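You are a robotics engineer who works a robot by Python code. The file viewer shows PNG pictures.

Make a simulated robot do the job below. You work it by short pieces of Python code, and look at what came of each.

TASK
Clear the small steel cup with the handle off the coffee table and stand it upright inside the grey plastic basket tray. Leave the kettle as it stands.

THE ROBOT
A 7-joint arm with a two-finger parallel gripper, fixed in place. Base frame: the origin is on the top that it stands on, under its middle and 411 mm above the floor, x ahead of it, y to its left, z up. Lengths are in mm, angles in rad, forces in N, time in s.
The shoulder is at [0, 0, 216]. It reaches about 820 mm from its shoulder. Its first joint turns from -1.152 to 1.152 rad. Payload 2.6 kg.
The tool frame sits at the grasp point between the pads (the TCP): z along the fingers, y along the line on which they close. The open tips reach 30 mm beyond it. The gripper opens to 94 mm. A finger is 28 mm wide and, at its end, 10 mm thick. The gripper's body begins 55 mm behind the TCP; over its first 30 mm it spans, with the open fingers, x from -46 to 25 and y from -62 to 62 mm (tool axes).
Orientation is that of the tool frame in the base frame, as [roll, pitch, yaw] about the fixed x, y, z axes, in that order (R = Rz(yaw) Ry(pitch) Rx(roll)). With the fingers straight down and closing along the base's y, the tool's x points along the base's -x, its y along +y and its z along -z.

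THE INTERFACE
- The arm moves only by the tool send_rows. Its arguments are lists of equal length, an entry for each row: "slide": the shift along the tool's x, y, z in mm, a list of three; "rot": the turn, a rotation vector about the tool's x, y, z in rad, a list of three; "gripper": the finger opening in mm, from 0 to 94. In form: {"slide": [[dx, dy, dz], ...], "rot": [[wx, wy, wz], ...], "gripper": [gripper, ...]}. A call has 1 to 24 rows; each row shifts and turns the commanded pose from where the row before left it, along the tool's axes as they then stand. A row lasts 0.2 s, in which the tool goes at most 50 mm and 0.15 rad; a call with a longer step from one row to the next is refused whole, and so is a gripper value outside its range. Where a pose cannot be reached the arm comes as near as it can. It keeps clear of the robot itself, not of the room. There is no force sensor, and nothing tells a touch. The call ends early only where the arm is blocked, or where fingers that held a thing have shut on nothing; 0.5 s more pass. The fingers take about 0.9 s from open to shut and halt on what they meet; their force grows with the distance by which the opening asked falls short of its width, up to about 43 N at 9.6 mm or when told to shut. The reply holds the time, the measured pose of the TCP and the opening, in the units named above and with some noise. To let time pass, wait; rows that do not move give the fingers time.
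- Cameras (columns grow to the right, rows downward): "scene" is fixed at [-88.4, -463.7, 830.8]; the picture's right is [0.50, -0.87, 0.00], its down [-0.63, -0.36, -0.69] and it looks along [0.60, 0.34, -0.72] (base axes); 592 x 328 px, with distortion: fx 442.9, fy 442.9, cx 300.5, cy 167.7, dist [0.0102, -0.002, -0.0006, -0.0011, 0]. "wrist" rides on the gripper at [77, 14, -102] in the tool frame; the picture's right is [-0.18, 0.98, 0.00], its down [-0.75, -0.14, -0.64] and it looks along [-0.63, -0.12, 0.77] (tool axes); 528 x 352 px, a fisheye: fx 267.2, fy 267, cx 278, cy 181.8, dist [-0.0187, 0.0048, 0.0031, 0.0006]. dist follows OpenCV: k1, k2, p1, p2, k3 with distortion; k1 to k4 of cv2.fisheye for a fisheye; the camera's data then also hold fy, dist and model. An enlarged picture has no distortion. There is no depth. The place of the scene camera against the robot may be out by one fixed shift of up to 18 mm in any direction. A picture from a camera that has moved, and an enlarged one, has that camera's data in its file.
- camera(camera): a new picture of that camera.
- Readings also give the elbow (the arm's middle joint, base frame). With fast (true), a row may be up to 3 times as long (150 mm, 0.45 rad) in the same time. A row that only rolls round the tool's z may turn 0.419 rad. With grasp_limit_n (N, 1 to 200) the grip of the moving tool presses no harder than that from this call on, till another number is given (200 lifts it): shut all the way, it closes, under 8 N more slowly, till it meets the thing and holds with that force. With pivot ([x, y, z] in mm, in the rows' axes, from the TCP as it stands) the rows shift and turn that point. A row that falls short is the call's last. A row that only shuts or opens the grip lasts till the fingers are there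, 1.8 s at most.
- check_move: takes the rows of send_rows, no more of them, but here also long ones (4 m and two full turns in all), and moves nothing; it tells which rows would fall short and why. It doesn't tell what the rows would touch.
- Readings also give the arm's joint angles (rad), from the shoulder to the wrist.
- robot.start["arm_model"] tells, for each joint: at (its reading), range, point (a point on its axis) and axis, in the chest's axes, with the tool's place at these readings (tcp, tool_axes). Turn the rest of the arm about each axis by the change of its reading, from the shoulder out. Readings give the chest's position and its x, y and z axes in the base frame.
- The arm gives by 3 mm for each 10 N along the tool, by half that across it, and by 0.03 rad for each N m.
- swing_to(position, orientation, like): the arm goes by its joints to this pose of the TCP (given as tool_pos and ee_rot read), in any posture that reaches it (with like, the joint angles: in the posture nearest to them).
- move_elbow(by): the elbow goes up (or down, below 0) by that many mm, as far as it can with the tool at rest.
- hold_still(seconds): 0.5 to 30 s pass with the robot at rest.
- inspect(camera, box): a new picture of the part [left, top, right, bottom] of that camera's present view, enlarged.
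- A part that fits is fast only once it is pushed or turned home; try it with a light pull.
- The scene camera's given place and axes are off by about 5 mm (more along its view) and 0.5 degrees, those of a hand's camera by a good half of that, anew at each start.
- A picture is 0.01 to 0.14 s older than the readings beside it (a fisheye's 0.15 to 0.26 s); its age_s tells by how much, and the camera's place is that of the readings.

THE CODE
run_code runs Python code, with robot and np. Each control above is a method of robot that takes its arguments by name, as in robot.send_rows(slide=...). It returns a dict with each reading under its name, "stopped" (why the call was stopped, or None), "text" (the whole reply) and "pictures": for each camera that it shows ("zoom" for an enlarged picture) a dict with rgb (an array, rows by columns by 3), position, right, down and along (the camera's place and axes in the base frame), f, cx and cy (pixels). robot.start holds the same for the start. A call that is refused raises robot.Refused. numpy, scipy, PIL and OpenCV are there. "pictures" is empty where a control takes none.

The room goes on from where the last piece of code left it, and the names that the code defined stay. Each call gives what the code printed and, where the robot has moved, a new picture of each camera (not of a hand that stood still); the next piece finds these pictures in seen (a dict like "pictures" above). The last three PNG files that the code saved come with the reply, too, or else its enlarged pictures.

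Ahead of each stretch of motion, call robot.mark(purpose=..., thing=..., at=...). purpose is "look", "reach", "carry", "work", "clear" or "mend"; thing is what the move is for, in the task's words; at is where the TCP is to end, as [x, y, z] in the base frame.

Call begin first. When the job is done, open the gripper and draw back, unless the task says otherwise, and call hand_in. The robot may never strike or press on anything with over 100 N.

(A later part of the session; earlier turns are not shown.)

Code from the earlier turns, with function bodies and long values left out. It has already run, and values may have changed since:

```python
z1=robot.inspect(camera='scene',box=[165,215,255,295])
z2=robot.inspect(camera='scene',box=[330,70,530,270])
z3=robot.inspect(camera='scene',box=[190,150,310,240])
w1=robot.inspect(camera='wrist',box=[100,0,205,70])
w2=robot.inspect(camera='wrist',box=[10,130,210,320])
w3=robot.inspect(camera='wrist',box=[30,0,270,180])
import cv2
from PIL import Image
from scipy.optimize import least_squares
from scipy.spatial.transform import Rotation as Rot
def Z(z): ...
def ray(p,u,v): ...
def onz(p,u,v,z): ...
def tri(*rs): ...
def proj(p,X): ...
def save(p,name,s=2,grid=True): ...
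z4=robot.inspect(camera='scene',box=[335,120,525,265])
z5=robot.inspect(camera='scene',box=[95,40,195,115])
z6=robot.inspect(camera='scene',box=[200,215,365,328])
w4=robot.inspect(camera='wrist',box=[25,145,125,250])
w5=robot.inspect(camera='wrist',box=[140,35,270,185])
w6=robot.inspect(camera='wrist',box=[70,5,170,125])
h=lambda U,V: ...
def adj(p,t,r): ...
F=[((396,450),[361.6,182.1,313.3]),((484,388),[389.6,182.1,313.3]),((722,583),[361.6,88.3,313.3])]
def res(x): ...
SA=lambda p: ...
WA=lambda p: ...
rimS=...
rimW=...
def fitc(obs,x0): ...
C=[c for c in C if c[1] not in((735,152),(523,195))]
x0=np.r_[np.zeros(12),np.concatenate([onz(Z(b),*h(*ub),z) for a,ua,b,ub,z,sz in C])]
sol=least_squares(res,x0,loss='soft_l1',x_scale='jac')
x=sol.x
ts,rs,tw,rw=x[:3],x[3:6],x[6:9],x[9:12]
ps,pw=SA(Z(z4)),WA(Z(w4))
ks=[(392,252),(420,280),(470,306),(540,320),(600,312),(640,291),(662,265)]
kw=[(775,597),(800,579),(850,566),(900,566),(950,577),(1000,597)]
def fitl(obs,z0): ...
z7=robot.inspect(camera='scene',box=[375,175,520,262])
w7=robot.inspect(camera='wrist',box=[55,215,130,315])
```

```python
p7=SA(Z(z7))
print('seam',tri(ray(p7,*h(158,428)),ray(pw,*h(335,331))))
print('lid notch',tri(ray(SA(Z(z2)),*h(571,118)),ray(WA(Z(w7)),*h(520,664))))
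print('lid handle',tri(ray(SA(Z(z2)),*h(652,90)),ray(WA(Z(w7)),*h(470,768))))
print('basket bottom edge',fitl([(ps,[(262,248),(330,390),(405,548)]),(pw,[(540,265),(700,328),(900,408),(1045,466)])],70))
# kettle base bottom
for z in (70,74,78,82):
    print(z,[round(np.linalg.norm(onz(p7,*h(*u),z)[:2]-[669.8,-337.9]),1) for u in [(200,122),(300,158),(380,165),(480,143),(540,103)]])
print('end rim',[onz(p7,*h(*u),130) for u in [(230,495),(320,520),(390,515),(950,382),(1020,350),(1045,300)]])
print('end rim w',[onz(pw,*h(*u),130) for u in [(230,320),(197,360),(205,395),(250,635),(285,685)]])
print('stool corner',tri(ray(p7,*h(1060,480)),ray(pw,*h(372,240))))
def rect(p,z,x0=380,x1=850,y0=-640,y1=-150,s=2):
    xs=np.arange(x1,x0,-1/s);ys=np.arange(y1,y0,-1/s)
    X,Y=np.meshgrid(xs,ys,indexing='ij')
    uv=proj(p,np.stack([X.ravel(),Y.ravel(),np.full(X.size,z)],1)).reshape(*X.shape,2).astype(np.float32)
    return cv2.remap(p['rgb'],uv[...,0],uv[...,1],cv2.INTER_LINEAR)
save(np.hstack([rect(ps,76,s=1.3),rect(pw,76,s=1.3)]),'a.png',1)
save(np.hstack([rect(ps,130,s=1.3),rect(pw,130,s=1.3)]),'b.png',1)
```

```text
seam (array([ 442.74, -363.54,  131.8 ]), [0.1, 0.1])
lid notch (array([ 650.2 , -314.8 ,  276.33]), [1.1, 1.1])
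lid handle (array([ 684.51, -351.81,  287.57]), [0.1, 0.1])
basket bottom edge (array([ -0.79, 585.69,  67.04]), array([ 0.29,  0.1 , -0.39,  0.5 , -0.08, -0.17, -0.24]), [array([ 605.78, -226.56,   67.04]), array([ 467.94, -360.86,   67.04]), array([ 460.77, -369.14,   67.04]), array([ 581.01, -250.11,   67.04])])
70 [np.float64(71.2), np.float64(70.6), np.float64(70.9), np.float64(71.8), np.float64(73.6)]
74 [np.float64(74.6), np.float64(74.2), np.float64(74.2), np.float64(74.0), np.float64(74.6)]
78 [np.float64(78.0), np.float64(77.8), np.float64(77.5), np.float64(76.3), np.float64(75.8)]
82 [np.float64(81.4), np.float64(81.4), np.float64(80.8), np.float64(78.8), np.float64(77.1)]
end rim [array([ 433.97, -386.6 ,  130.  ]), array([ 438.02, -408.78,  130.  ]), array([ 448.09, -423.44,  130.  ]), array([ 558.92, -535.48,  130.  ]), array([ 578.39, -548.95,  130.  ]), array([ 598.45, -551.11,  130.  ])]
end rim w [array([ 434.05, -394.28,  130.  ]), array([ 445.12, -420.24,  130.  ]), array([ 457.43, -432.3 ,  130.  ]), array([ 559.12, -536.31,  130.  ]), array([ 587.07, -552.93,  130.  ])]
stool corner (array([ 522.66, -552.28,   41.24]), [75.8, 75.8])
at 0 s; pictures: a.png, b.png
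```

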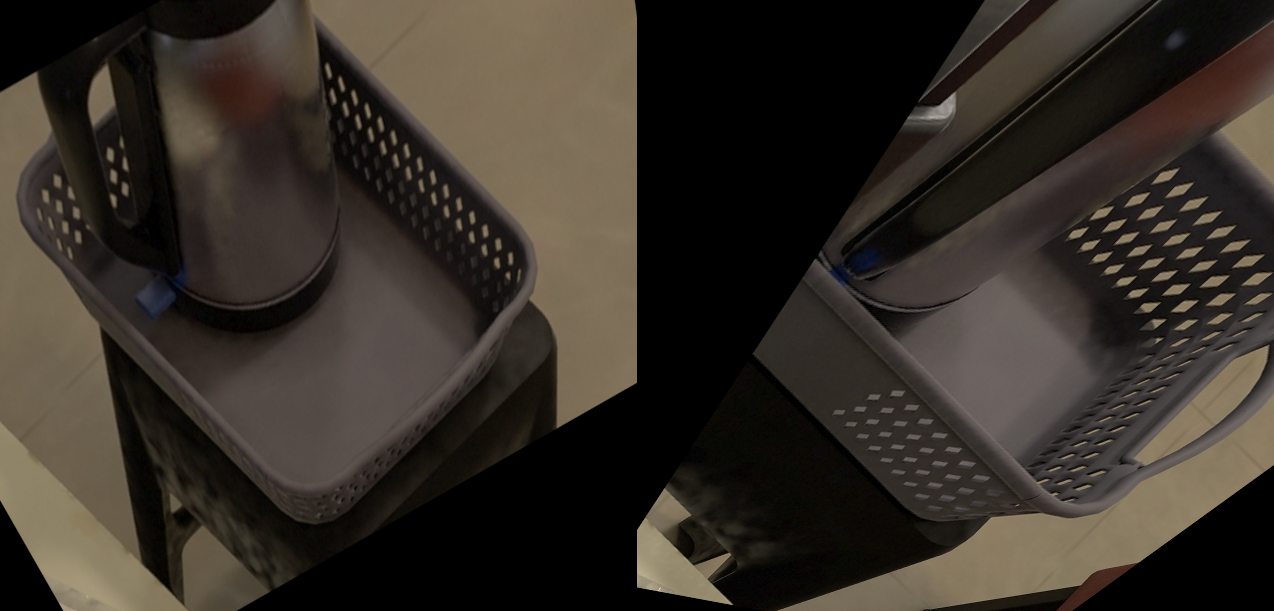

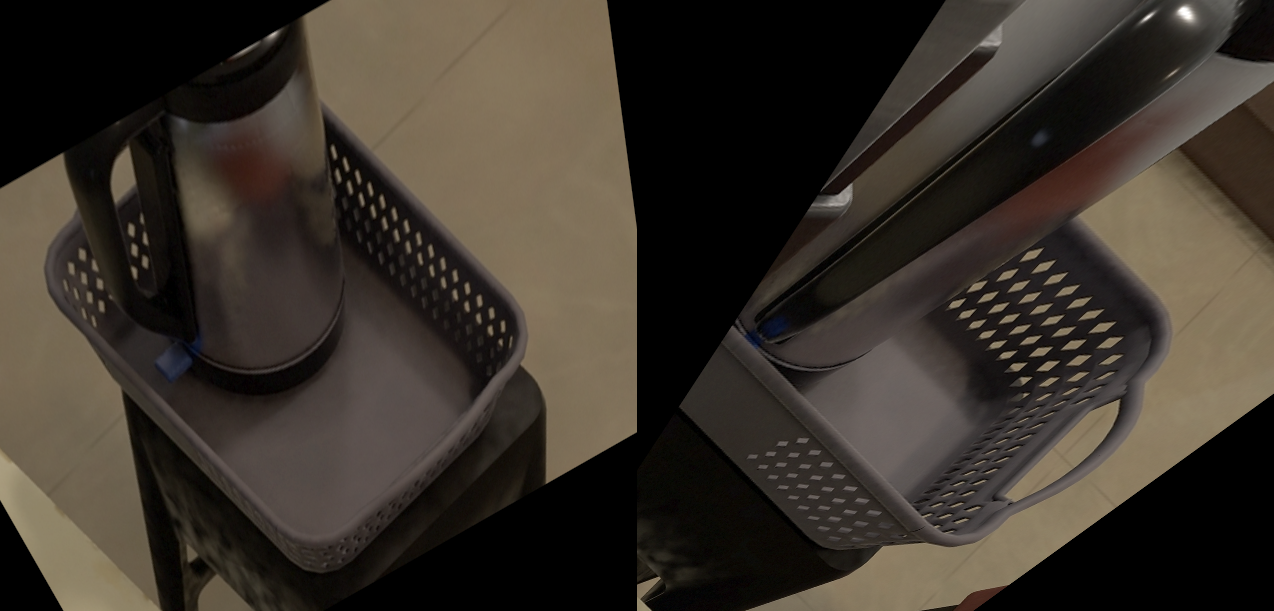

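```python
R0=np.diag([-1.,1,-1])
def ori(phi,t): return (Rot.from_euler('z',phi,degrees=True)*Rot.from_euler('y',-t,degrees=True)).as_matrix()@R0
def pose(r): return np.array(r['tool_pos'],float),Rot.from_euler('xyz',r['ee_rot']).as_matrix()
def rows(p,R,path,g):
    sl=[];ro=[]
    for q,Q in path:
        sl.append((R.T@(q-p)).tolist());ro.append(Rot.from_matrix(R.T@Q).as_rotvec().tolist());p,R=q,Q
    return dict(slide=sl,rot=ro,gripper=[float(g)]*len(sl) if np.isscalar(g) else list(g))
ss=lambda u:(lambda u:u*u*(3-2*u))(np.clip(u,0,1))
cup=np.array([261.,-35.3,0]);tgt=np.array([529.5,-393.3,73])
p0,Rs=pose(robot.start)
for PH in (45,52,58,64):
    T=20;Rg=ori(PH,T);Rp=ori(-37,T)
    G=cup+[0,0,52]+6*Rg[:,2];P=tgt+[0,0,52]+6*Rp[:,2]
    path=[(G-90*Rg[:,2],Rg),(G,Rg),(G+[0,0,170],Rg),(P+[0,0,110],Rp),(P,Rp),(P-110*Rp[:,2],Rp)]
    print(PH,Rg[:,2],robot.check_move(**rows(p0,Rs,path,94))['text'])
```

```text
45 [ 0.24  0.24 -0.94] would fall short: row 4 (row 4: the arm is stretched; short by 4.0 mm and 0.017 rad; another posture of the arm reaches the last pose)
52 [ 0.21  0.27 -0.94] would fall short: row 4 (row 4: the arm is stretched; short by 5.0 mm and 0.017 rad; another posture of the arm reaches the last pose)
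58 [ 0.18  0.29 -0.94] would fall short: row 4 (row 4: the arm is stretched; short by 5.0 mm and 0.017 rad; another posture of the arm reaches the last pose)
64 [ 0.15  0.31 -0.94] would fall short: row 4 (row 4: the arm is stretched; short by 5.0 mm and 0.017 rad; another posture of the arm reaches the last pose)
at 0 s; pictures: scene, wrist
```

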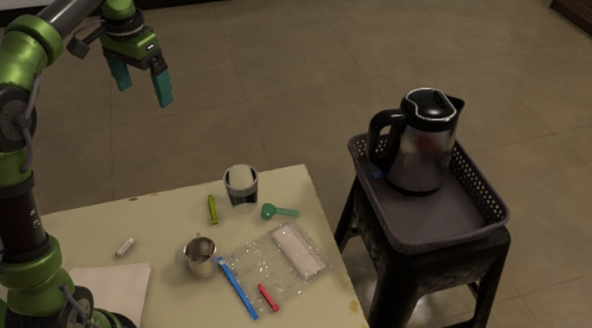

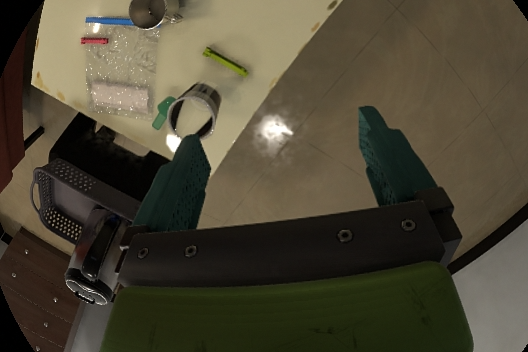

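```python
nn=np.array([.703,-.711,0]);mm=np.array([.711,.703,0])
tgt=650*nn+100*mm+[0,0,73];print(tgt)
for PH in (45,50,55,60):
    T=24;Rg=ori(PH,T);Rp=ori(-37,T)
    G=cup+[0,0,53]+7*Rg[:,2];P=tgt+[0,0,53]+7*Rp[:,2]
    path=[(G-90*Rg[:,2],Rg),(G,Rg),(G+[0,0,170],Rg),(P+[0,0,100],Rp),(P,Rp),(P-110*Rp[:,2],Rp)]
    print(PH,np.linalg.norm(G-200*Rg[:,2]-[0,0,216]),robot.check_move(**rows(p0,Rs,path,94))['text'])
```

```text
[ 528.05 -391.85   73.  ]
45 225.05626825034292 would fall short: row 2 (row 2: joint 4 at its end (1 is at the shoulder); short by 68.0 mm and 0.0 rad; another posture of the arm reaches the last pose)
50 231.54389536399802 every row is in reach
55 238.20784250320216 every row is in reach
60 244.9851054410582 every row is in reach
at 0 s; pictures: scene, wrist
```

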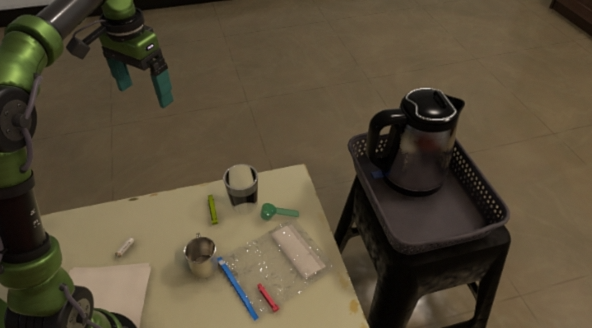

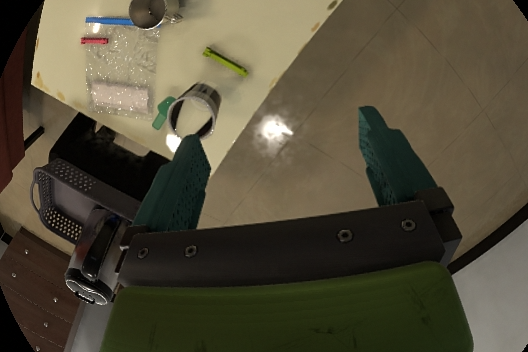

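```python
PH=60;T=24;Rg=ori(PH,T);G=cup+[0,0,53]+7*Rg[:,2]
pre=G+[0,0,80]
from scipy.spatial.transform import Slerp
def bez(Ps,u):
    Ps=[np.array(p,float) for p in Ps]
    while len(Ps)>1: Ps=[a*(1-u)+b*u for a,b in zip(Ps,Ps[1:])]
    return Ps[0]
N=14;sl=Slerp([0,1],Rot.from_matrix([Rs,Rg]))
path=[(bez([p0,pre+[10,15,90],pre],ss(i/N)),sl(ss(i/N)).as_matrix()) for i in range(1,N+1)]
rw_=rows(p0,Rs,path,94)
chk=robot.check_move(**rows(p0,Rs,path+[(G,Rg)],94))['text'];print(chk)
if 'every row' in chk:
    robot.mark(purpose='reach',thing='small steel cup with the handle',at=G.tolist())
    r=robot.send_rows(**rw_);print(r['text'],pre)
```

```text
every row is in reach
clock: 3.2
tool_pos: [263.5, -31.0, 126.1]
ee_rot: [3.139, 0.421, -2.097]
gripper_width: 93.8
joint angles: [-0.182, -0.021, -0.609, 2.449, 0.368, 0.894, -2.161]
elbow: [20.2, -13.5, 525.2]
joints allow a turn about the tool's z of: [5.061, -0.873]
chest position: [0.0, -0.3, 216.1]
chest axes: [[1.0, 0.0, 0.0], [0.0, 1.0, 0.0], [0.0, 0.0, 1.0]] [262.42 -32.83 126.61]
at 3 s; pictures: scene, wrist
```

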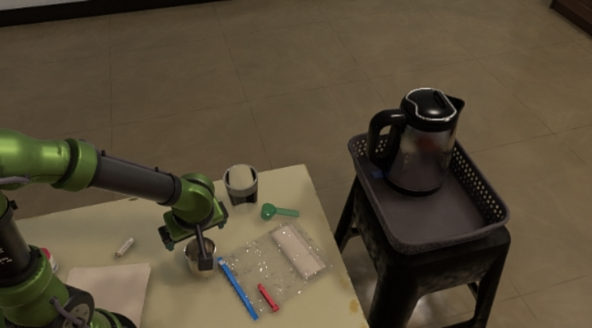

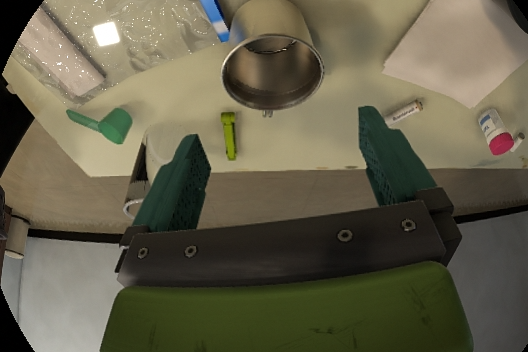

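```python
w8=robot.inspect(camera='wrist',box=[205,0,340,125]);p8=Z(w8)
def circ(c,R,n=40): a=np.linspace(0,2*np.pi,n,endpoint=False);return np.array(c)+R*np.stack([np.cos(a),np.sin(a),0*a],1)
def over(p,pts,name):
    im=cv2.resize(p['rgb'],None,fx=2,fy=2,interpolation=cv2.INTER_CUBIC);im=(255*(im/255.)**.75).astype(np.uint8)
    for u in proj(p,pts): cv2.circle(im,(int(round(2*u[0]+.5)),int(round(2*u[1]+.5))),2,(255,0,0),-1)
    Image.fromarray(im).save(name)
over(p8,np.vstack([circ(cup+[0,0,64],32.2),circ(cup,30)]),'a.png')
print(p8['position'],w8.get('tool_pos'))
```

```text
[ 196.2 -122.3  187.5] None
at 3 s; pictures: a.png
```

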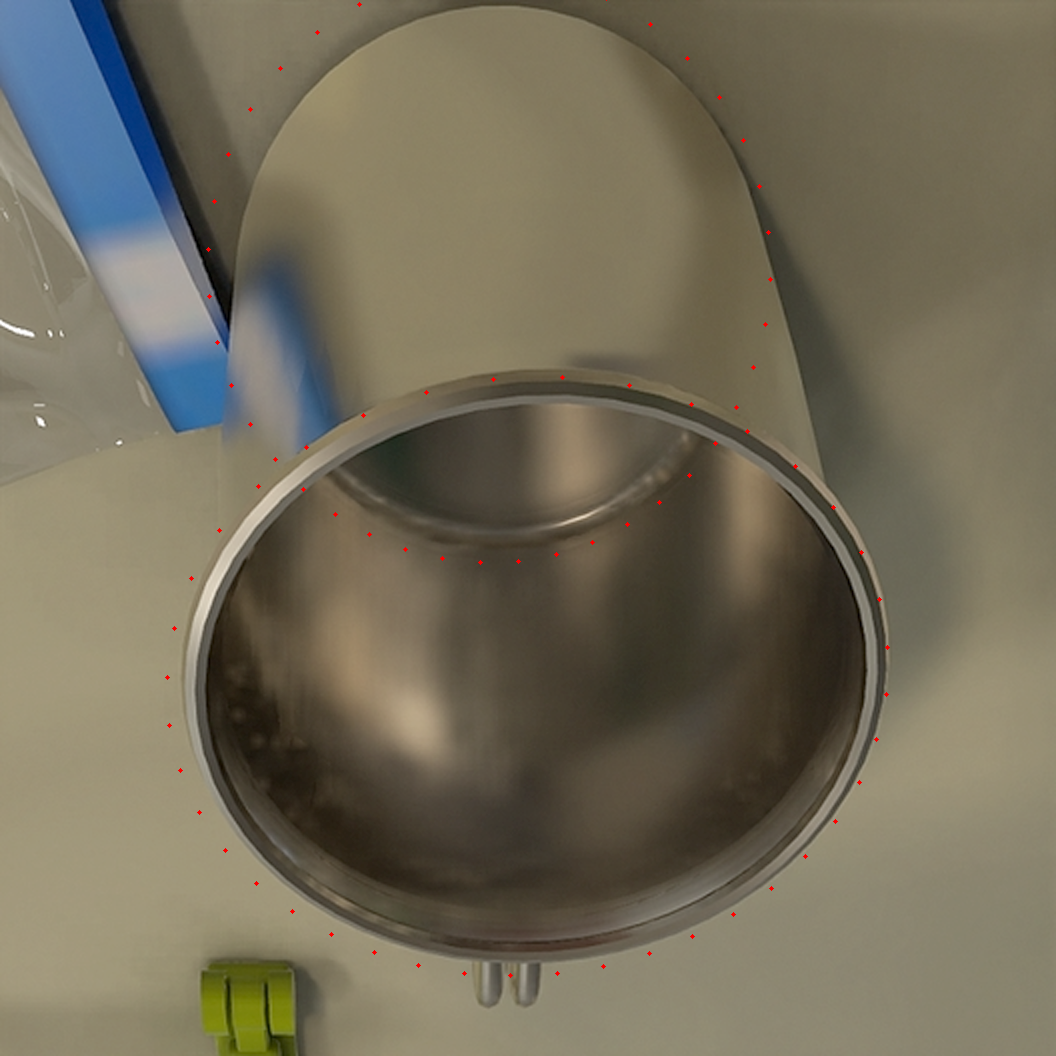

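```python
cup=np.array([260.1,-35.3,0]);G=cup+[0,0,52.5]+7*Rg[:,2]
pc,_=pose(r)
N=6
path=[(pc+(G-pc)*ss(i/N),Rg) for i in range(1,N+1)]
robot.mark(purpose='reach',thing='small steel cup with the handle',at=G.tolist())
r=robot.send_rows(**rows(pc,Rg,path+[(G,Rg)],[94]*N+[0]),grasp_limit_n=28);print(r['text'],G)
```

```text
clock: 6.6
tool_pos: [260.4, -34.7, 46.3]
ee_rot: [3.141, 0.421, -2.097]
gripper_width: 63.2
joint angles: [-0.061, 0.298, -0.536, 2.512, 0.894, 0.759, -2.677]
elbow: [112.5, -7.0, 506.1]
joints allow a turn about the tool's z of: [6.283, -0.349]
chest position: [0.0, -0.3, 216.1]
chest axes: [[1.0, 0.0, 0.0], [0.0, 1.0, 0.0], [0.0, 0.0, 1.0]] [261.52 -32.83  46.11]
at 7 s; pictures: scene, wrist
```

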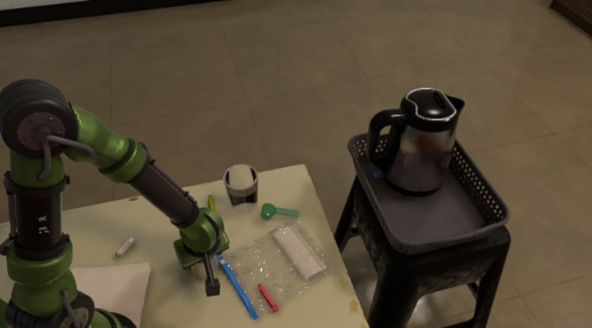

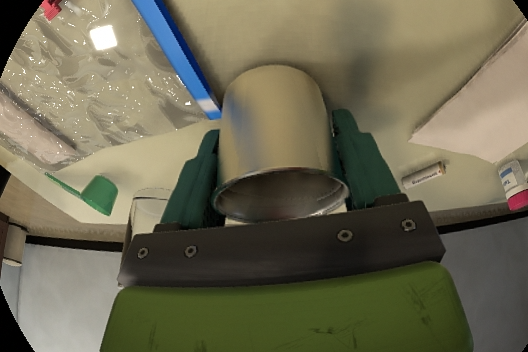

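```python
w9=robot.inspect(camera='wrist',box=[185,50,375,235]);p9=Z(w9)
over(p9,np.vstack([circ(cup+[0,0,63],31.7),circ(cup,28)]),'a.png')
pg,Rgm=pose(r)
Rp=ori(-37,T)
off=Rg.T@(pg-cup)
P=tgt+Rp@off
A=P+[0,0,92]
N=22
ctrl=[pg,pg+[0,0,150],pg+[30,-45,200],A+[-110,140,25],A]
path=[(bez(ctrl,ss(i/N)),ori(PH+(-37-PH)*ss((i-2)/(N-2)),T)) for i in range(1,N+1)]
rw_=rows(pg,Rg,path,0)
print(np.linalg.norm(rw_['slide'],axis=1),np.linalg.norm(rw_['rot'],axis=1).max())
print(np.array([p for p,_ in path]))
chk=robot.check_move(**rw_)['text'];print(chk)
if 'every row' in chk:
    robot.mark(purpose='carry',thing='small steel cup with the handle',at=P.tolist())
    r=robot.send_rows(**rw_);print(r['text'],A)
```

```text
[ 3.58 10.07 15.27 19.02 21.37 22.62 23.33 24.26 26.07 28.99 32.65 36.4
 39.52 41.44 41.78 40.38 37.28 32.67 26.84 20.05 12.52  4.33] 0.12654946073897902
[[ 260.41  -34.71   49.88]
 [ 260.5   -34.85   59.95]
 [ 260.9   -35.44   75.21]
 [ 261.94  -36.96   94.14]
 [ 264.08  -40.05  115.18]
 [ 267.85  -45.44  136.82]
 [ 273.84  -53.89  157.73]
 [ 282.56  -66.07  176.81]
 [ 294.4   -82.46  193.27]
 [ 309.56 -103.25  206.6 ]
 [ 327.97 -128.3   216.61]
 [ 349.25 -157.05  223.37]
 [ 372.77 -188.58  227.14]
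 [ 397.64 -221.7   228.38]
 [ 422.84 -255.02  227.63]
 [ 447.27 -287.1   225.47]
 [ 469.87 -316.6   222.48]
 [ 489.73 -342.34  219.21]
 [ 506.07 -363.4   216.12]
 [ 518.31 -379.08  213.58]
 [ 525.96 -388.85  211.9 ]
 [ 528.61 -392.22  211.3 ]]
every row is in reach
clock: 11.3
tool_pos: [529.1, -392.1, 212.2]
ee_rot: [3.141, 0.415, 2.499]
gripper_width: 63.1
joint angles: [0.4, 1.018, -0.757, 0.663, 0.304, 1.415, -0.613]
elbow: [243.0, -124.6, 361.6]
joints allow a turn about the tool's z of: [3.84, -2.618]
chest position: [0.0, -0.3, 216.1]
chest axes: [[1.0, 0.0, 0.0], [0.0, 1.0, 0.0], [0.0, 0.0, 1.0]] [ 528.61 -392.22  211.3 ]
at 11 s; pictures: scene, wrist, a.png
```

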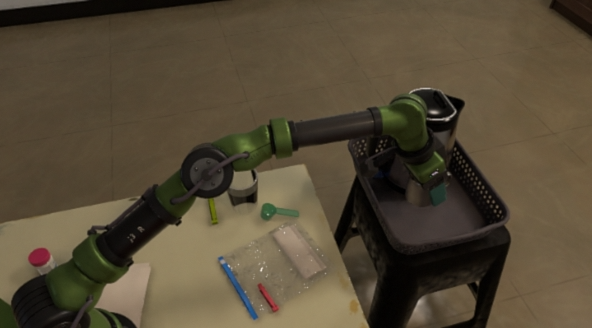

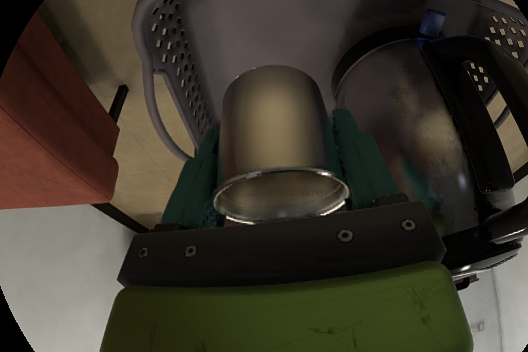

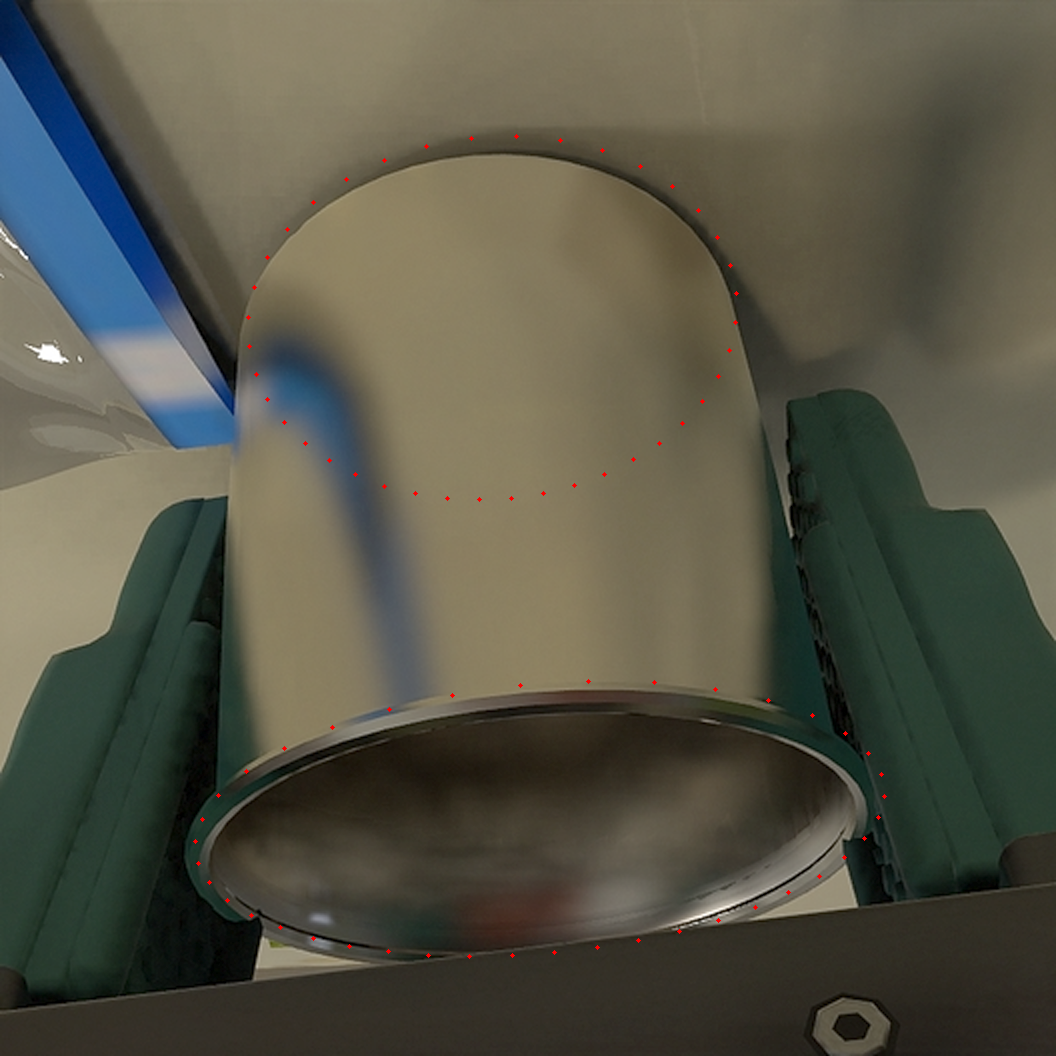

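```python
pa,Ra=pose(r)
w10=robot.inspect(camera='wrist',box=[185,50,375,235]);p10=Z(w10)
cn=pa-Rp@off
over(p10,np.vstack([circ(cn+[0,0,63],31.7),circ(cn,28)]),'a.png')
w11=robot.inspect(camera='wrist',box=[315,0,460,125]);p11=Z(w11)
over(p11,np.vstack([circ([669.8,-337.9,94.8],74,90),circ([669.8,-337.9,73],74,90)]),'b.png')
w12=robot.inspect(camera='wrist',box=[110,0,450,120]);p12=Z(w12)
over(p12,np.vstack([circ(tgt,30),[573.4*nn+m*mm+[0,0,131] for m in range(30,300,10)],[n*nn+21*mm+[0,0,131] for n in range(580,820,10)]]),'c.png')
```

```text
at 11 s; pictures: a.png, b.png, c.png
```

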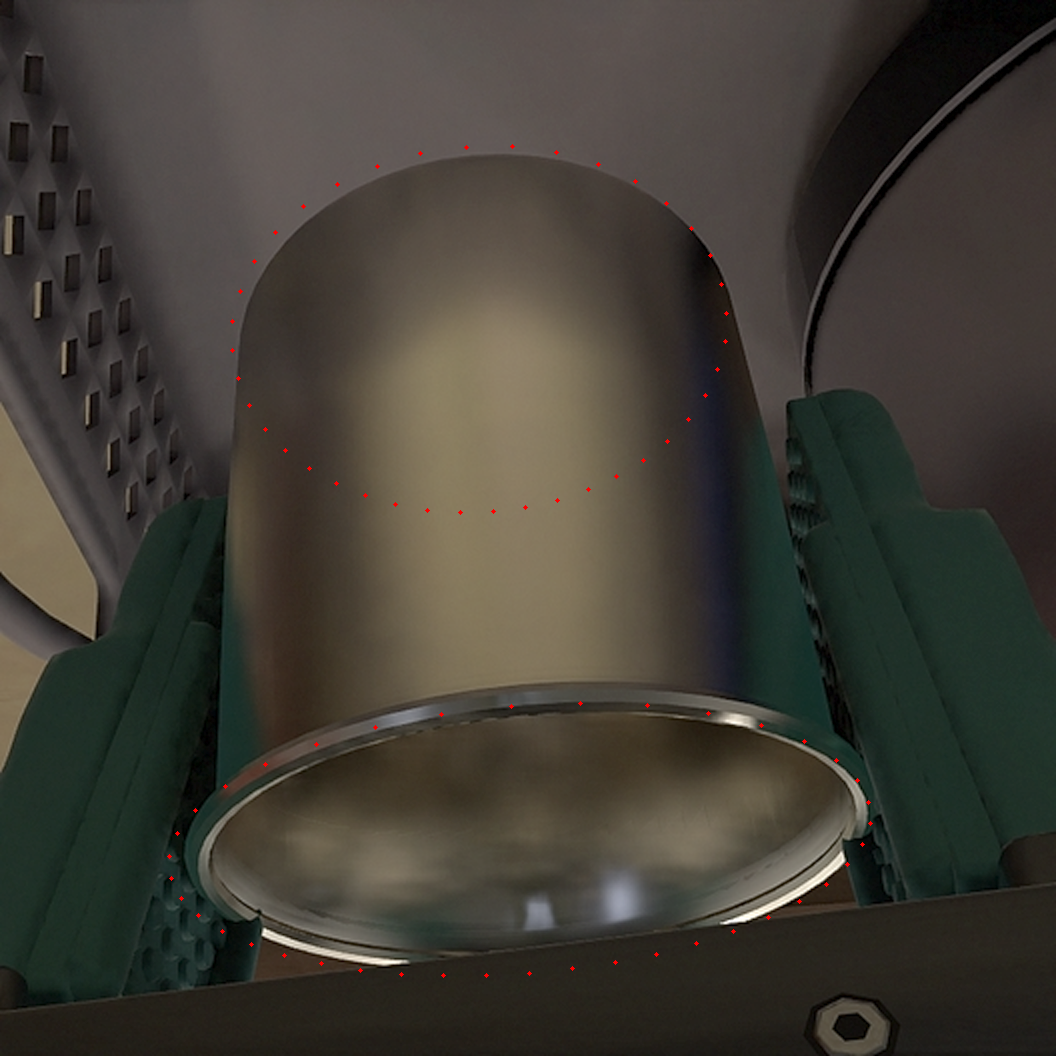

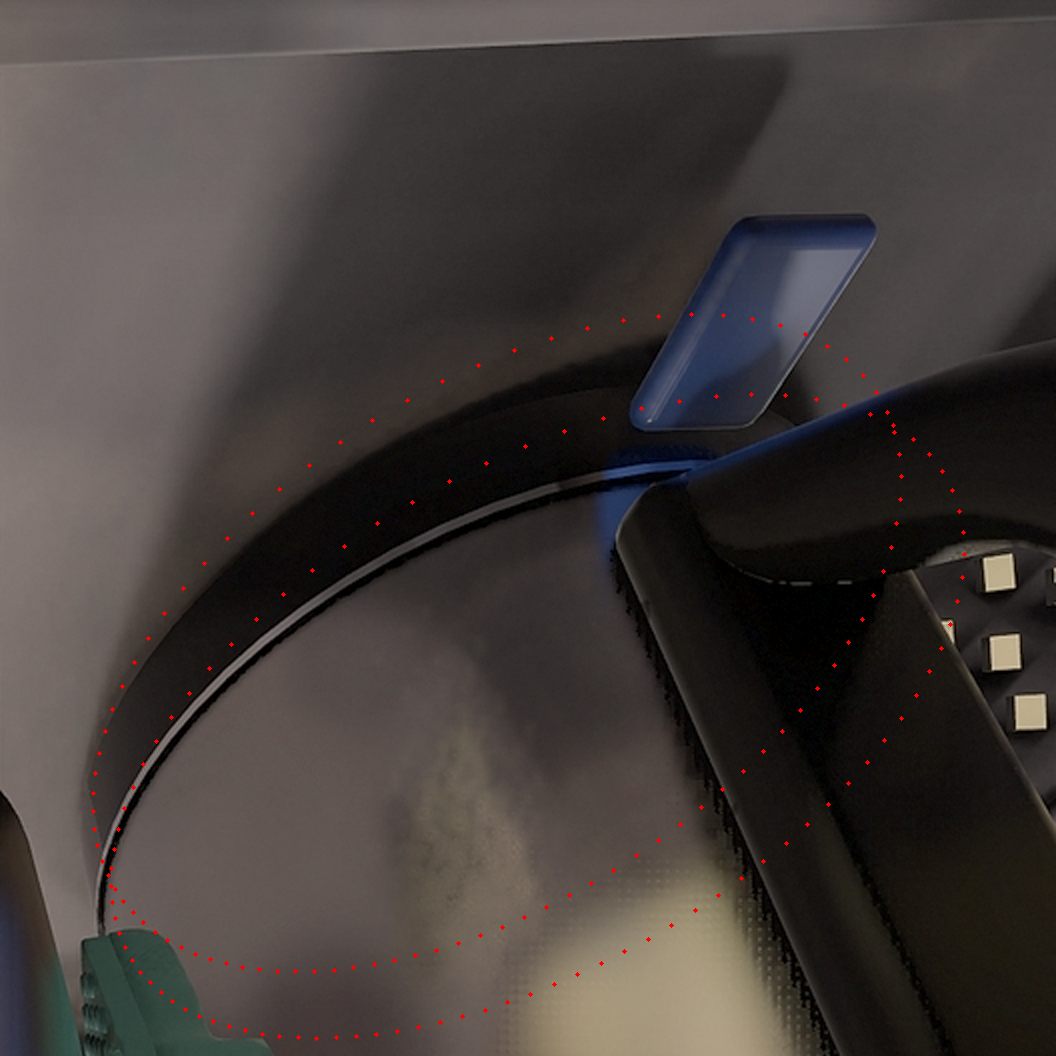

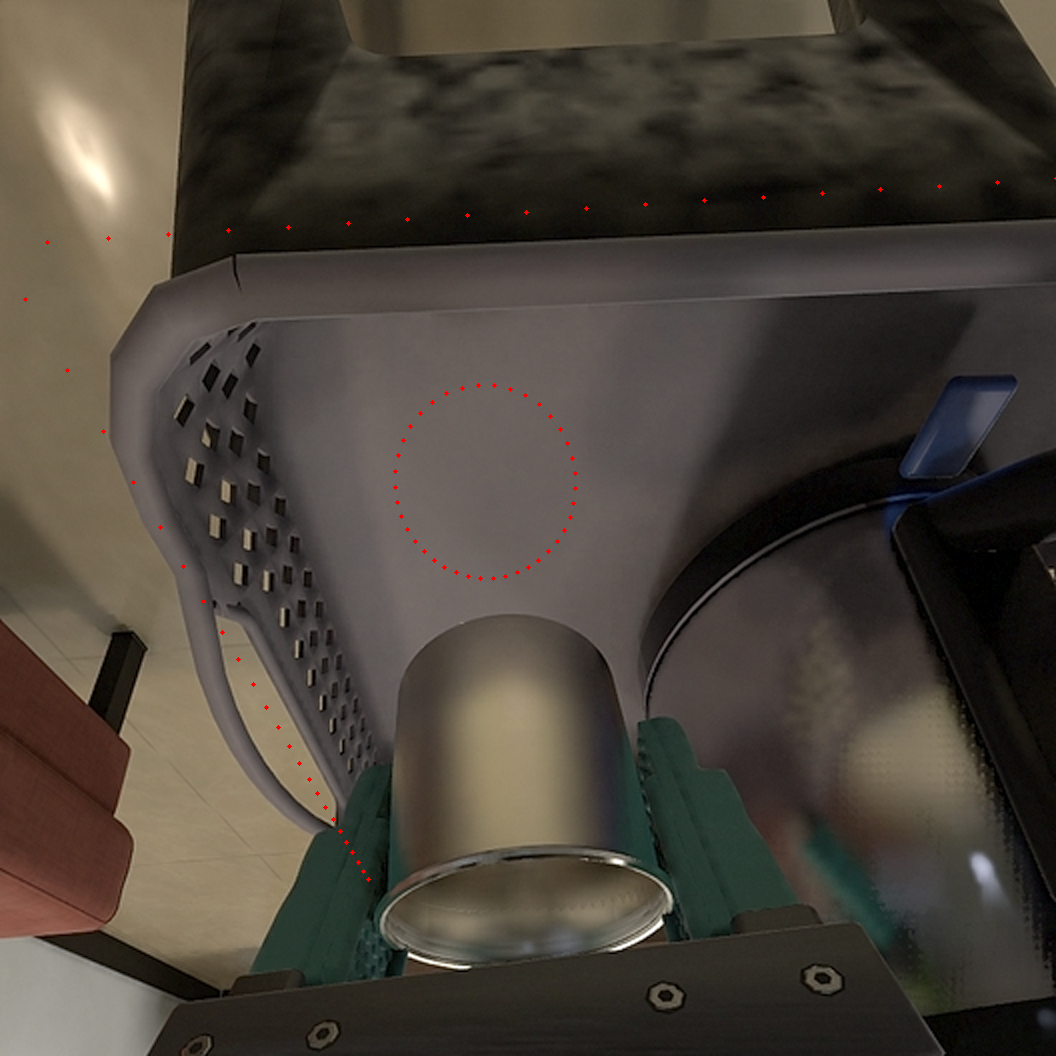

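```python
def wadj(p,t,r,dt=np.zeros(3),dr=np.zeros(3)):
    M=np.stack([p['right'],p['down'],p['along']],1)
    return adj(adj(p,M@t,M@r),dt,dr)
grp={id(w):0 for w in (w1,w2,w3,w4,w5,w6,w7)};grp.update({id(w8):1,id(w9):2,id(w10):3,id(w11):3,id(w12):3})
def cam(x,z):
    if id(z) in grp:
        g=grp[id(z)];return wadj(Z(z),x[6:9],x[9:12]/1e3,x[12+6*g:15+6*g],x[15+6*g:18+6*g]/1e3)
    return adj(Z(z),x[:3],x[3:6]/1e3)
PT=[([(a,ua),(b,ub)],z,sz) for a,ua,b,ub,z,sz in C]
PT[2][0].extend([(w8,(176,433)),(w9,(176,448))])
PT+=[([(z7,(158,428)),(w4,(335,331)),(w12,(236,268))],125,1e3),
([(w4,(274,389)),(w12,(240,573))],110,1e3),([(w4,(268,362)),(w12,(217,525))],110,1e3),
([(z2,(571,118)),(w7,(520,664))],270,1e3),
([(z4,(333,262)),(w11,(735,235))],95,1e3),
([(z1,(495,148)),(w1,(828,545)),(w8,(507,998))],50,1e3)]
k11=[(101,900),(125,805),(180,728),(260,648),(340,585),(450,527),(560,487),(680,466)]
rim8=[(183,690),(215,560),(330,432),(540,369),(740,420),(855,535),(890,660),(840,810),(700,922),(530,962),(360,930),(230,825)]
CI=[[(z4,ks),(w4,kw),(w11,k11)],[(z1,rimS),(w1,rimW),(w8,rim8)]]
def res2(x):
    r=[x[:3]/11,x[3:6]/7,x[6:9]/2,x[9:12]/4]
    for g in range(4): r+=[x[12+6*g:15+6*g]/.8,x[15+6*g:18+6*g]/2.5]
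    ci=x[36:44].reshape(2,4);Pp=x[44:].reshape(-1,3)
    for (obs,z,sz),X in zip(PT,Pp):
        for a,u in obs:
            o,d=ray(cam(x,a),*h(*u));r.append(np.cross(X-o,d)/.8)
        r.append([(X[2]-z)/sz])
    for u,X in F: r.append((proj(cam(x,z5),np.array(X))[0]-h(*u))/4)
    for c,obs in zip(ci,CI):
        for a,us in obs:
            p=cam(x,a);r.append([(np.linalg.norm(onz(p,*h(*u),c[2])[:2]-c[:2])-c[3])/1. for u in us])
    return np.concatenate(r)
x0=np.r_[np.zeros(36),670,-345,90,74,260,-35,63,32,np.concatenate([onz(Z(o[1][0]),*h(*o[1][1]),z) for o,z,sz in PT])]
s2=least_squares(res2,x0,loss='soft_l1');X=s2.x
print(s2.cost,X[:36].reshape(-1,6),X[36:44],X[44:].reshape(-1,3),np.abs(s2.fun).max(),sep='\n')
print('sd',np.sqrt(np.diag(np.linalg.inv(s2.jac.T@s2.jac)))[36:44])
print('bottom edge',fitl([(cam(X,z4),[(262,248),(330,390),(405,548)]),(cam(X,w4),[(540,265),(700,328),(900,408),(1045,466)])],70)[:2])
print('kettle foot',fitc([(cam(X,z7),[(200,122),(300,158),(380,165),(480,143),(540,103)]),(cam(X,w11),[(88,780),(125,690),(200,598),(300,505),(400,440),(500,405),(600,388)])],[675,-345,70,74]))
```

```text
17.77186391785734
[[ 8.04 -1.38  5.02 -2.68 -4.   -2.3 ]
 [-0.82  0.33 -5.52 -1.9  -0.19 -6.4 ]
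 [ 0.53 -0.27  0.04 -1.6  -2.04 -0.24]
 [ 0.22 -0.4   0.19 -0.45 -0.5  -0.65]
 [-0.47  0.2  -0.28  0.01  0.73  0.51]
 [-0.3   0.34  0.04  0.25  0.59  1.64]]
[ 673.48 -342.12   95.02   74.77  259.78  -38.49   64.13   32.29]
[[ 211.67 -199.34    1.47]
 [ 220.25 -203.5     2.86]
 [ 295.25  -55.17    4.01]
 [ 336.38 -354.75   -0.06]
 [ 447.42 -143.89    1.98]
 [ 388.29 -264.6     3.33]
 [ 420.62   71.46    8.75]
 [ 443.51  111.52   -0.  ]
 [ 443.78 -368.02  132.75]
 [ 467.41 -436.7   117.58]
 [ 457.51 -426.65  117.83]
 [ 652.53 -318.7   278.84]
 [ 571.45 -280.56  119.35]
 [ 296.7    -0.93   51.33]]
2.7607276362153668
sd [1.97 1.48 1.81 1.23 0.96 0.94 0.99 0.21]
bottom edge (array([ -0.79, 590.76,  67.1 ]), array([ 0.34,  0.1 , -0.43,  0.54, -0.07, -0.19, -0.29]))
kettle foot (array([ 670.69, -341.52,   77.81,   75.92]), array([-0.52, -0.39, -0.17, -0.14,  0.49, -0.54,  0.2 , -0.33,  0.81,
        1.46,  0.19, -1.07]))
at 11 s; pictures: none, as the robot has not moved
```

```python
P=np.array([pa[0],pa[1],0])+5*nn-2*mm+[0,0,70.5+pg[2]]
N=10
ee=lambda u:1-(1-u)**3*(1+3*u)
path=[(pa+(P-pa)*ee(i/N),Rp) for i in range(1,N+1)]
robot.mark(purpose='carry',thing='small steel cup with the handle',at=P.tolist())
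r=robot.send_rows(**rows(pa,Rp,path,0));print(r['text'],P)
w13=robot.inspect(camera='wrist',box=[185,50,375,235]);save(Z(w13),'a.png')
z8=robot.inspect(camera='scene',box=[375,175,520,262]);save(Z(z8),'b.png')
```

```text
clock: 13.4
tool_pos: [530.8, -396.4, 117.2]
ee_rot: [3.141, 0.416, 2.499]
gripper_width: 63.1
joint angles: [0.363, 1.096, -0.723, 0.845, 0.456, 1.14, -0.607]
elbow: [260.4, -116.7, 337.9]
joints allow a turn about the tool's z of: [3.84, -2.793]
chest position: [0.0, -0.3, 216.1]
chest axes: [[1.0, 0.0, 0.0], [0.0, 1.0, 0.0], [0.0, 0.0, 1.0]] [ 531.19 -397.06  116.8 ]
at 13 s; pictures: scene, wrist, a.png, b.png
```

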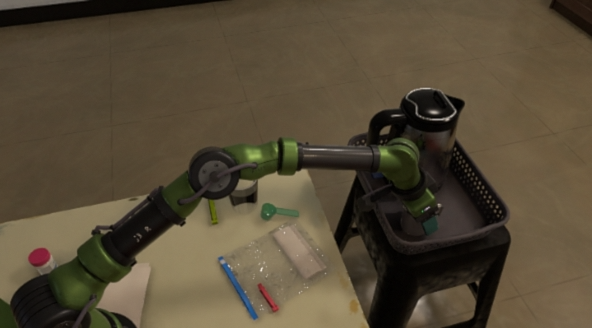

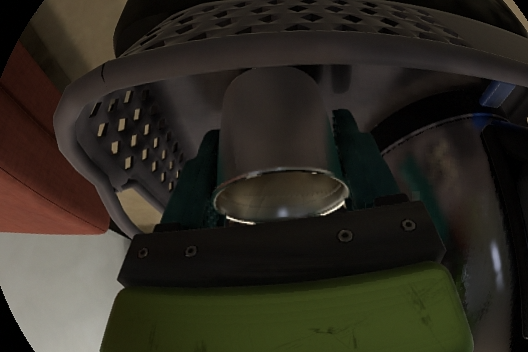

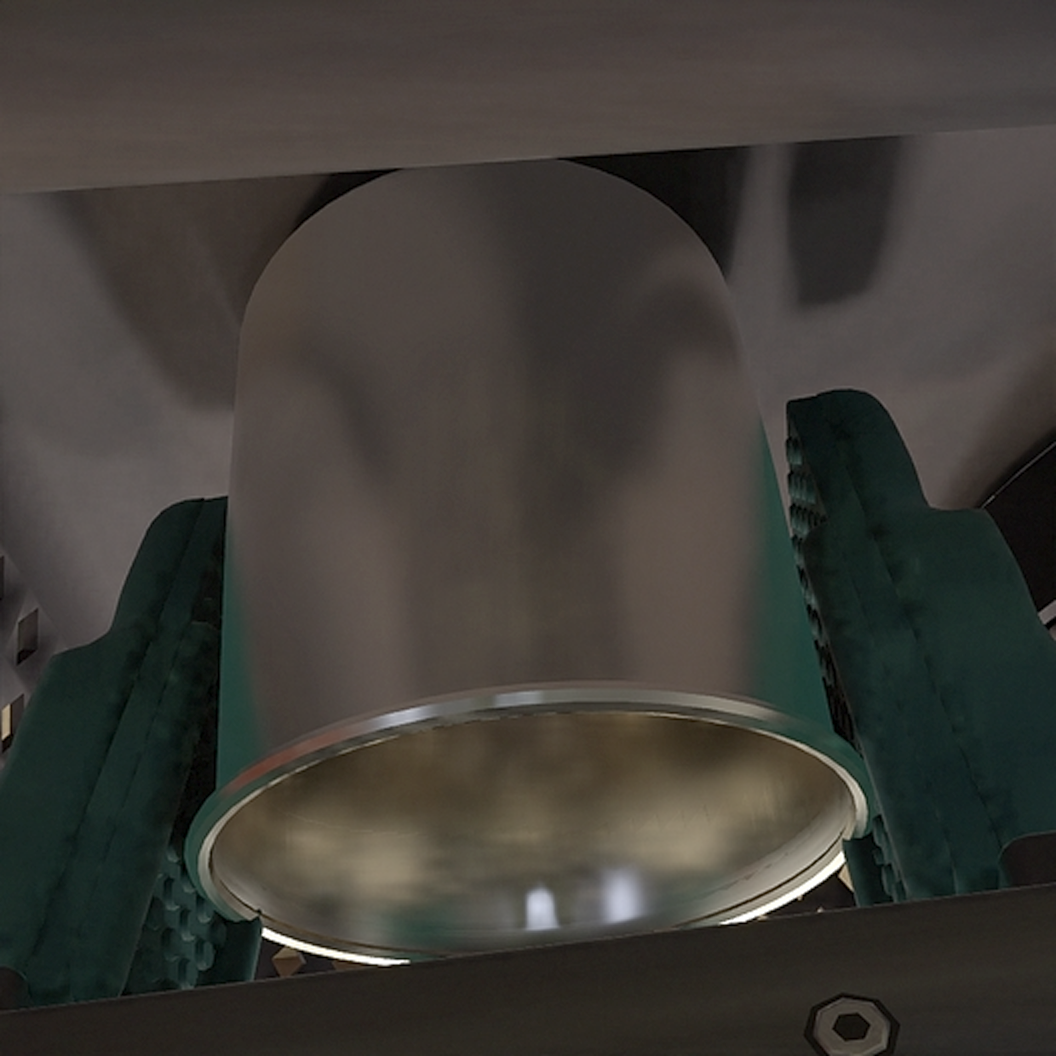

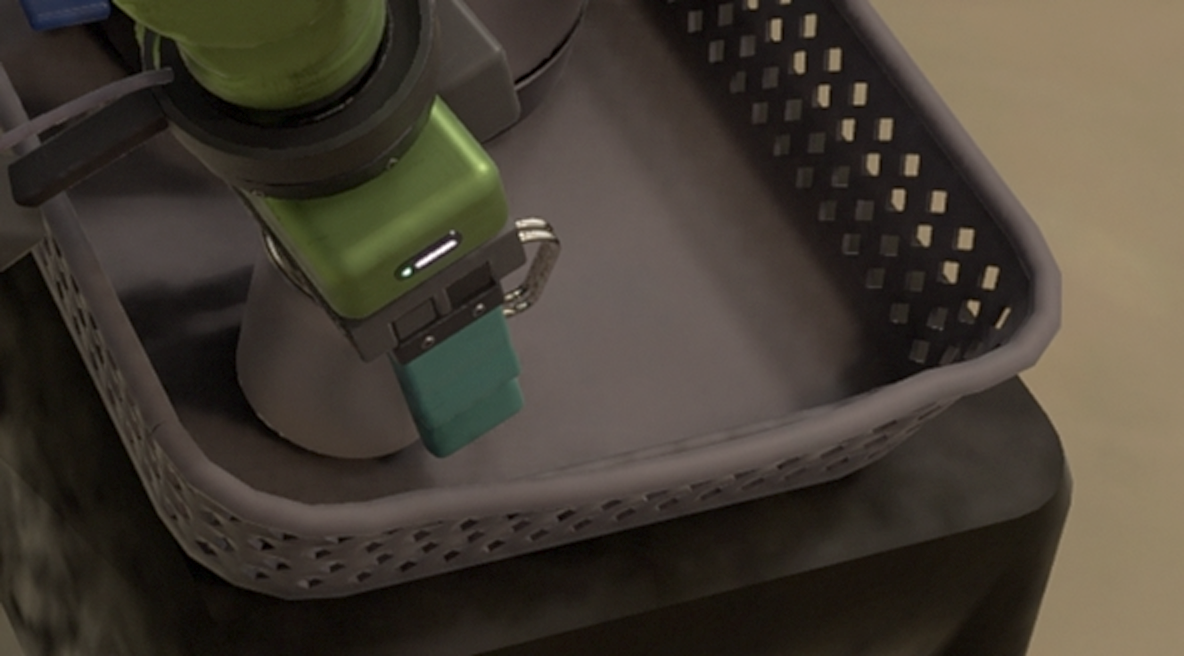

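```python
z9=robot.inspect(camera='scene',box=[380,195,450,250])
w14=robot.inspect(camera='wrist',box=[290,50,500,160])
wc=lambda w:wadj(Z(w),X[6:9],X[9:12]/1e3)
def rect2(p,z,s=4):
    n_,m_=np.meshgrid(np.arange(600,680,1/s),np.arange(190,50,-1/s))
    Pp=n_.reshape(-1,1)*nn+m_.reshape(-1,1)*mm+[0,0,z]
    uv=proj(p,Pp).reshape(*n_.shape,2).astype(np.float32)
    im=cv2.remap(p['rgb'],uv[...,0],uv[...,1],cv2.INTER_LINEAR)
    return np.clip(im*2.5,0,255).astype(np.uint8)
save(np.hstack([rect2(cam(X,z9),70),rect2(wc(w13),70),rect2(wc(w14),70)]),'a.png',1)
save(Z(w14),'b.png')
pb,_=pose(r);cb=pb-Rp@(Rg.T@(pg-np.array([259.8,-38.5,0])))
print(cb)
q=dict(cam(X,z9));q['rgb']=np.clip(q['rgb']*2.,0,255).astype(np.uint8)
over(q,circ(cb+[0,0,2],29),'c.png')
```

```text
[ 527.1  -395.34   70.9 ]
at 13 s; pictures: a.png, b.png, c.png
```

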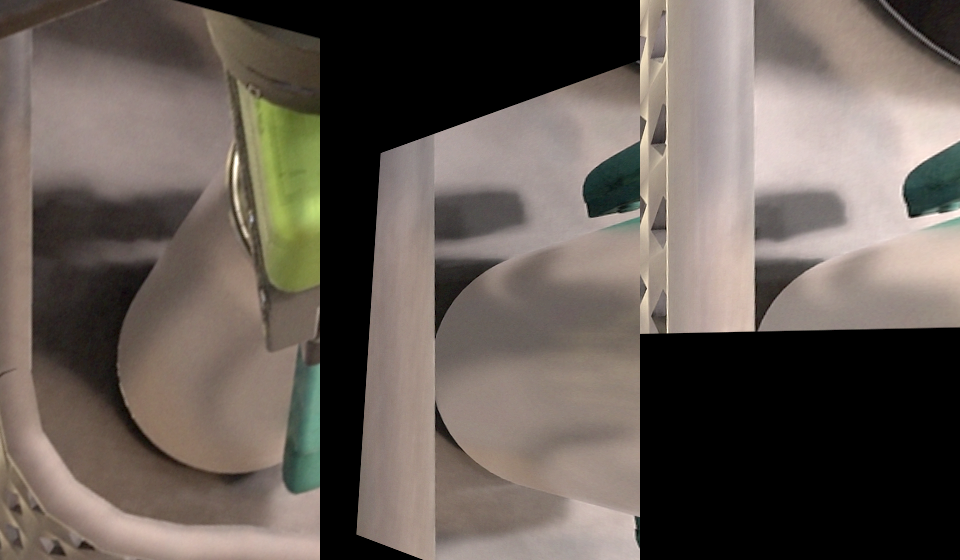

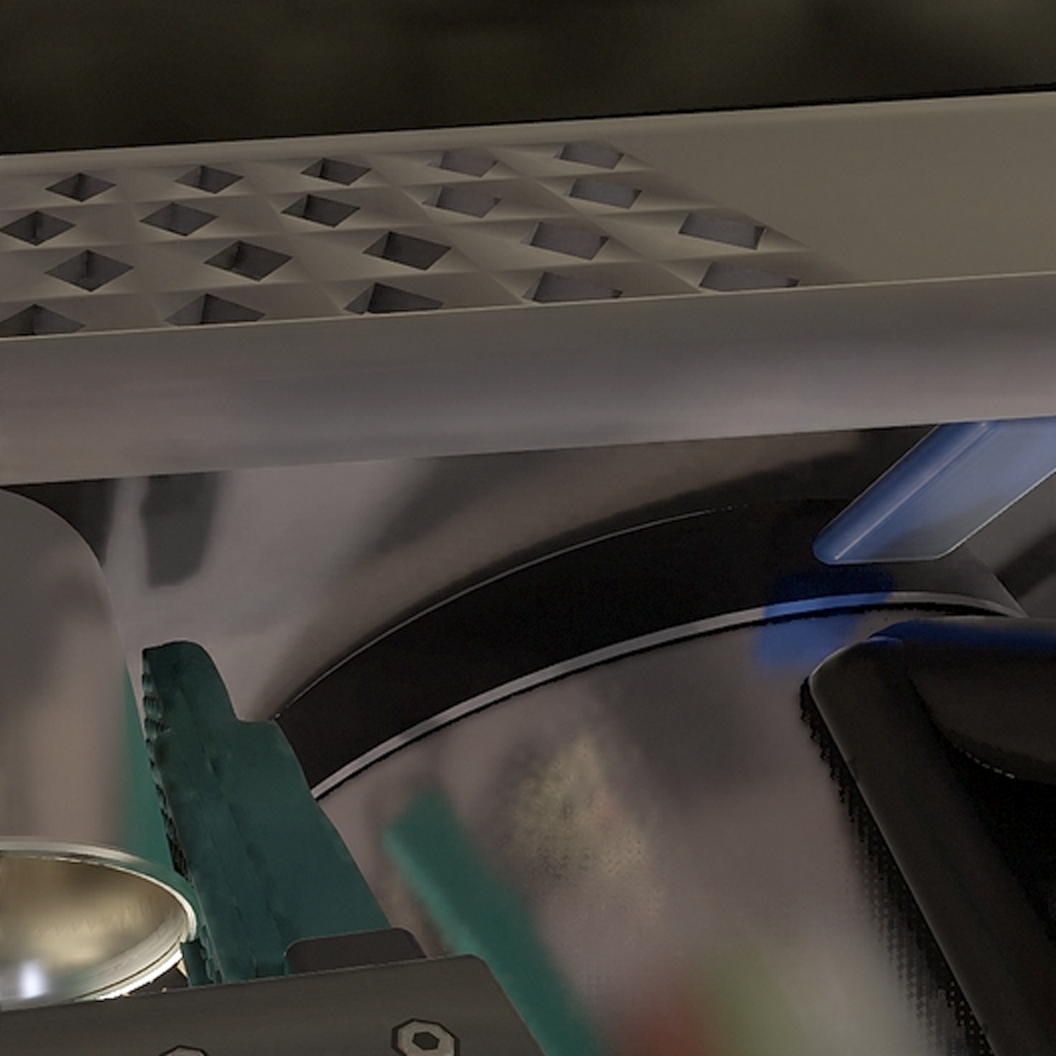

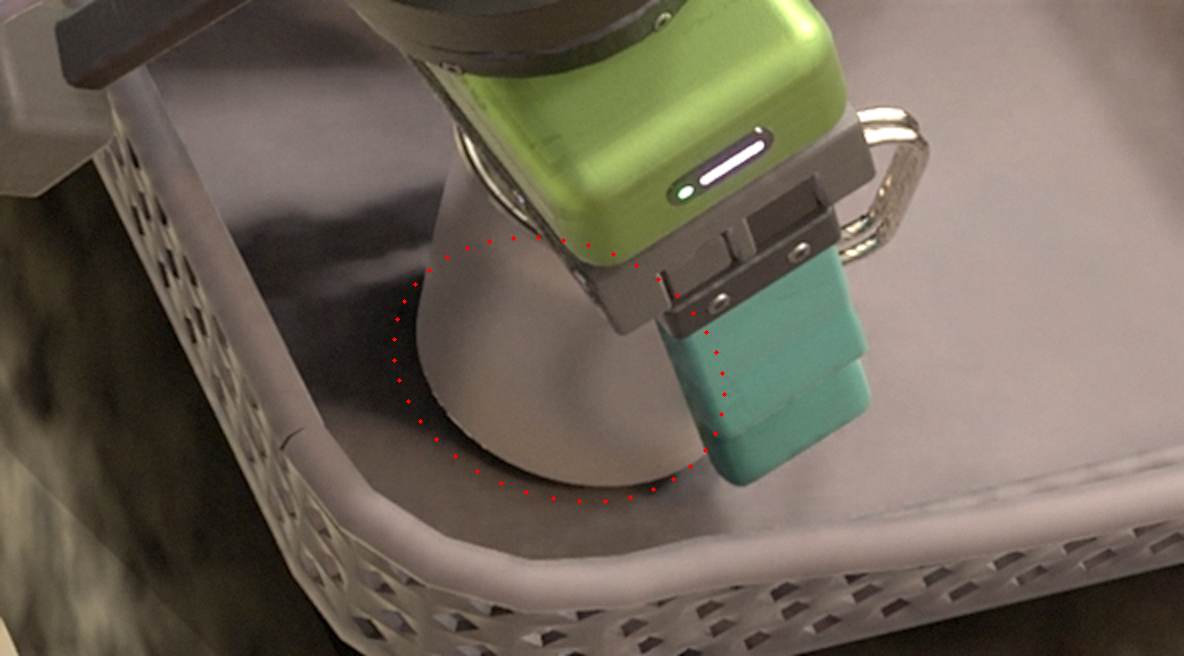

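```python
robot.mark(purpose='carry',thing='small steel cup with the handle',at=(pb+[0,0,-3]).tolist())
r=robot.send_rows(**rows(pb,Rp,[(pb+[0,0,-1.8],Rp),(pb+[0,0,-3],Rp)],0));print(r['text'])
w15=robot.inspect(camera='wrist',box=[185,50,375,235]);save(Z(w15),'a.png')
z10=robot.inspect(camera='scene',box=[380,195,450,250]);save(np.clip(Z(z10)['rgb']*2.,0,255).astype(np.uint8),'b.png')
```

```text
clock: 13.9
tool_pos: [531.0, -396.6, 117.1]
ee_rot: [-3.14, 0.42, 2.497]
gripper_width: 63.1
joint angles: [0.363, 1.094, -0.721, 0.848, 0.457, 1.134, -0.607]
elbow: [260.4, -116.7, 337.9]
joints allow a turn about the tool's z of: [3.84, -2.793]
chest position: [0.0, -0.3, 216.1]
chest axes: [[1.0, 0.0, 0.0001], [0.0, 1.0, 0.0], [-0.0001, 0.0, 1.0]]
at 14 s; pictures: scene, wrist, a.png, b.png
```

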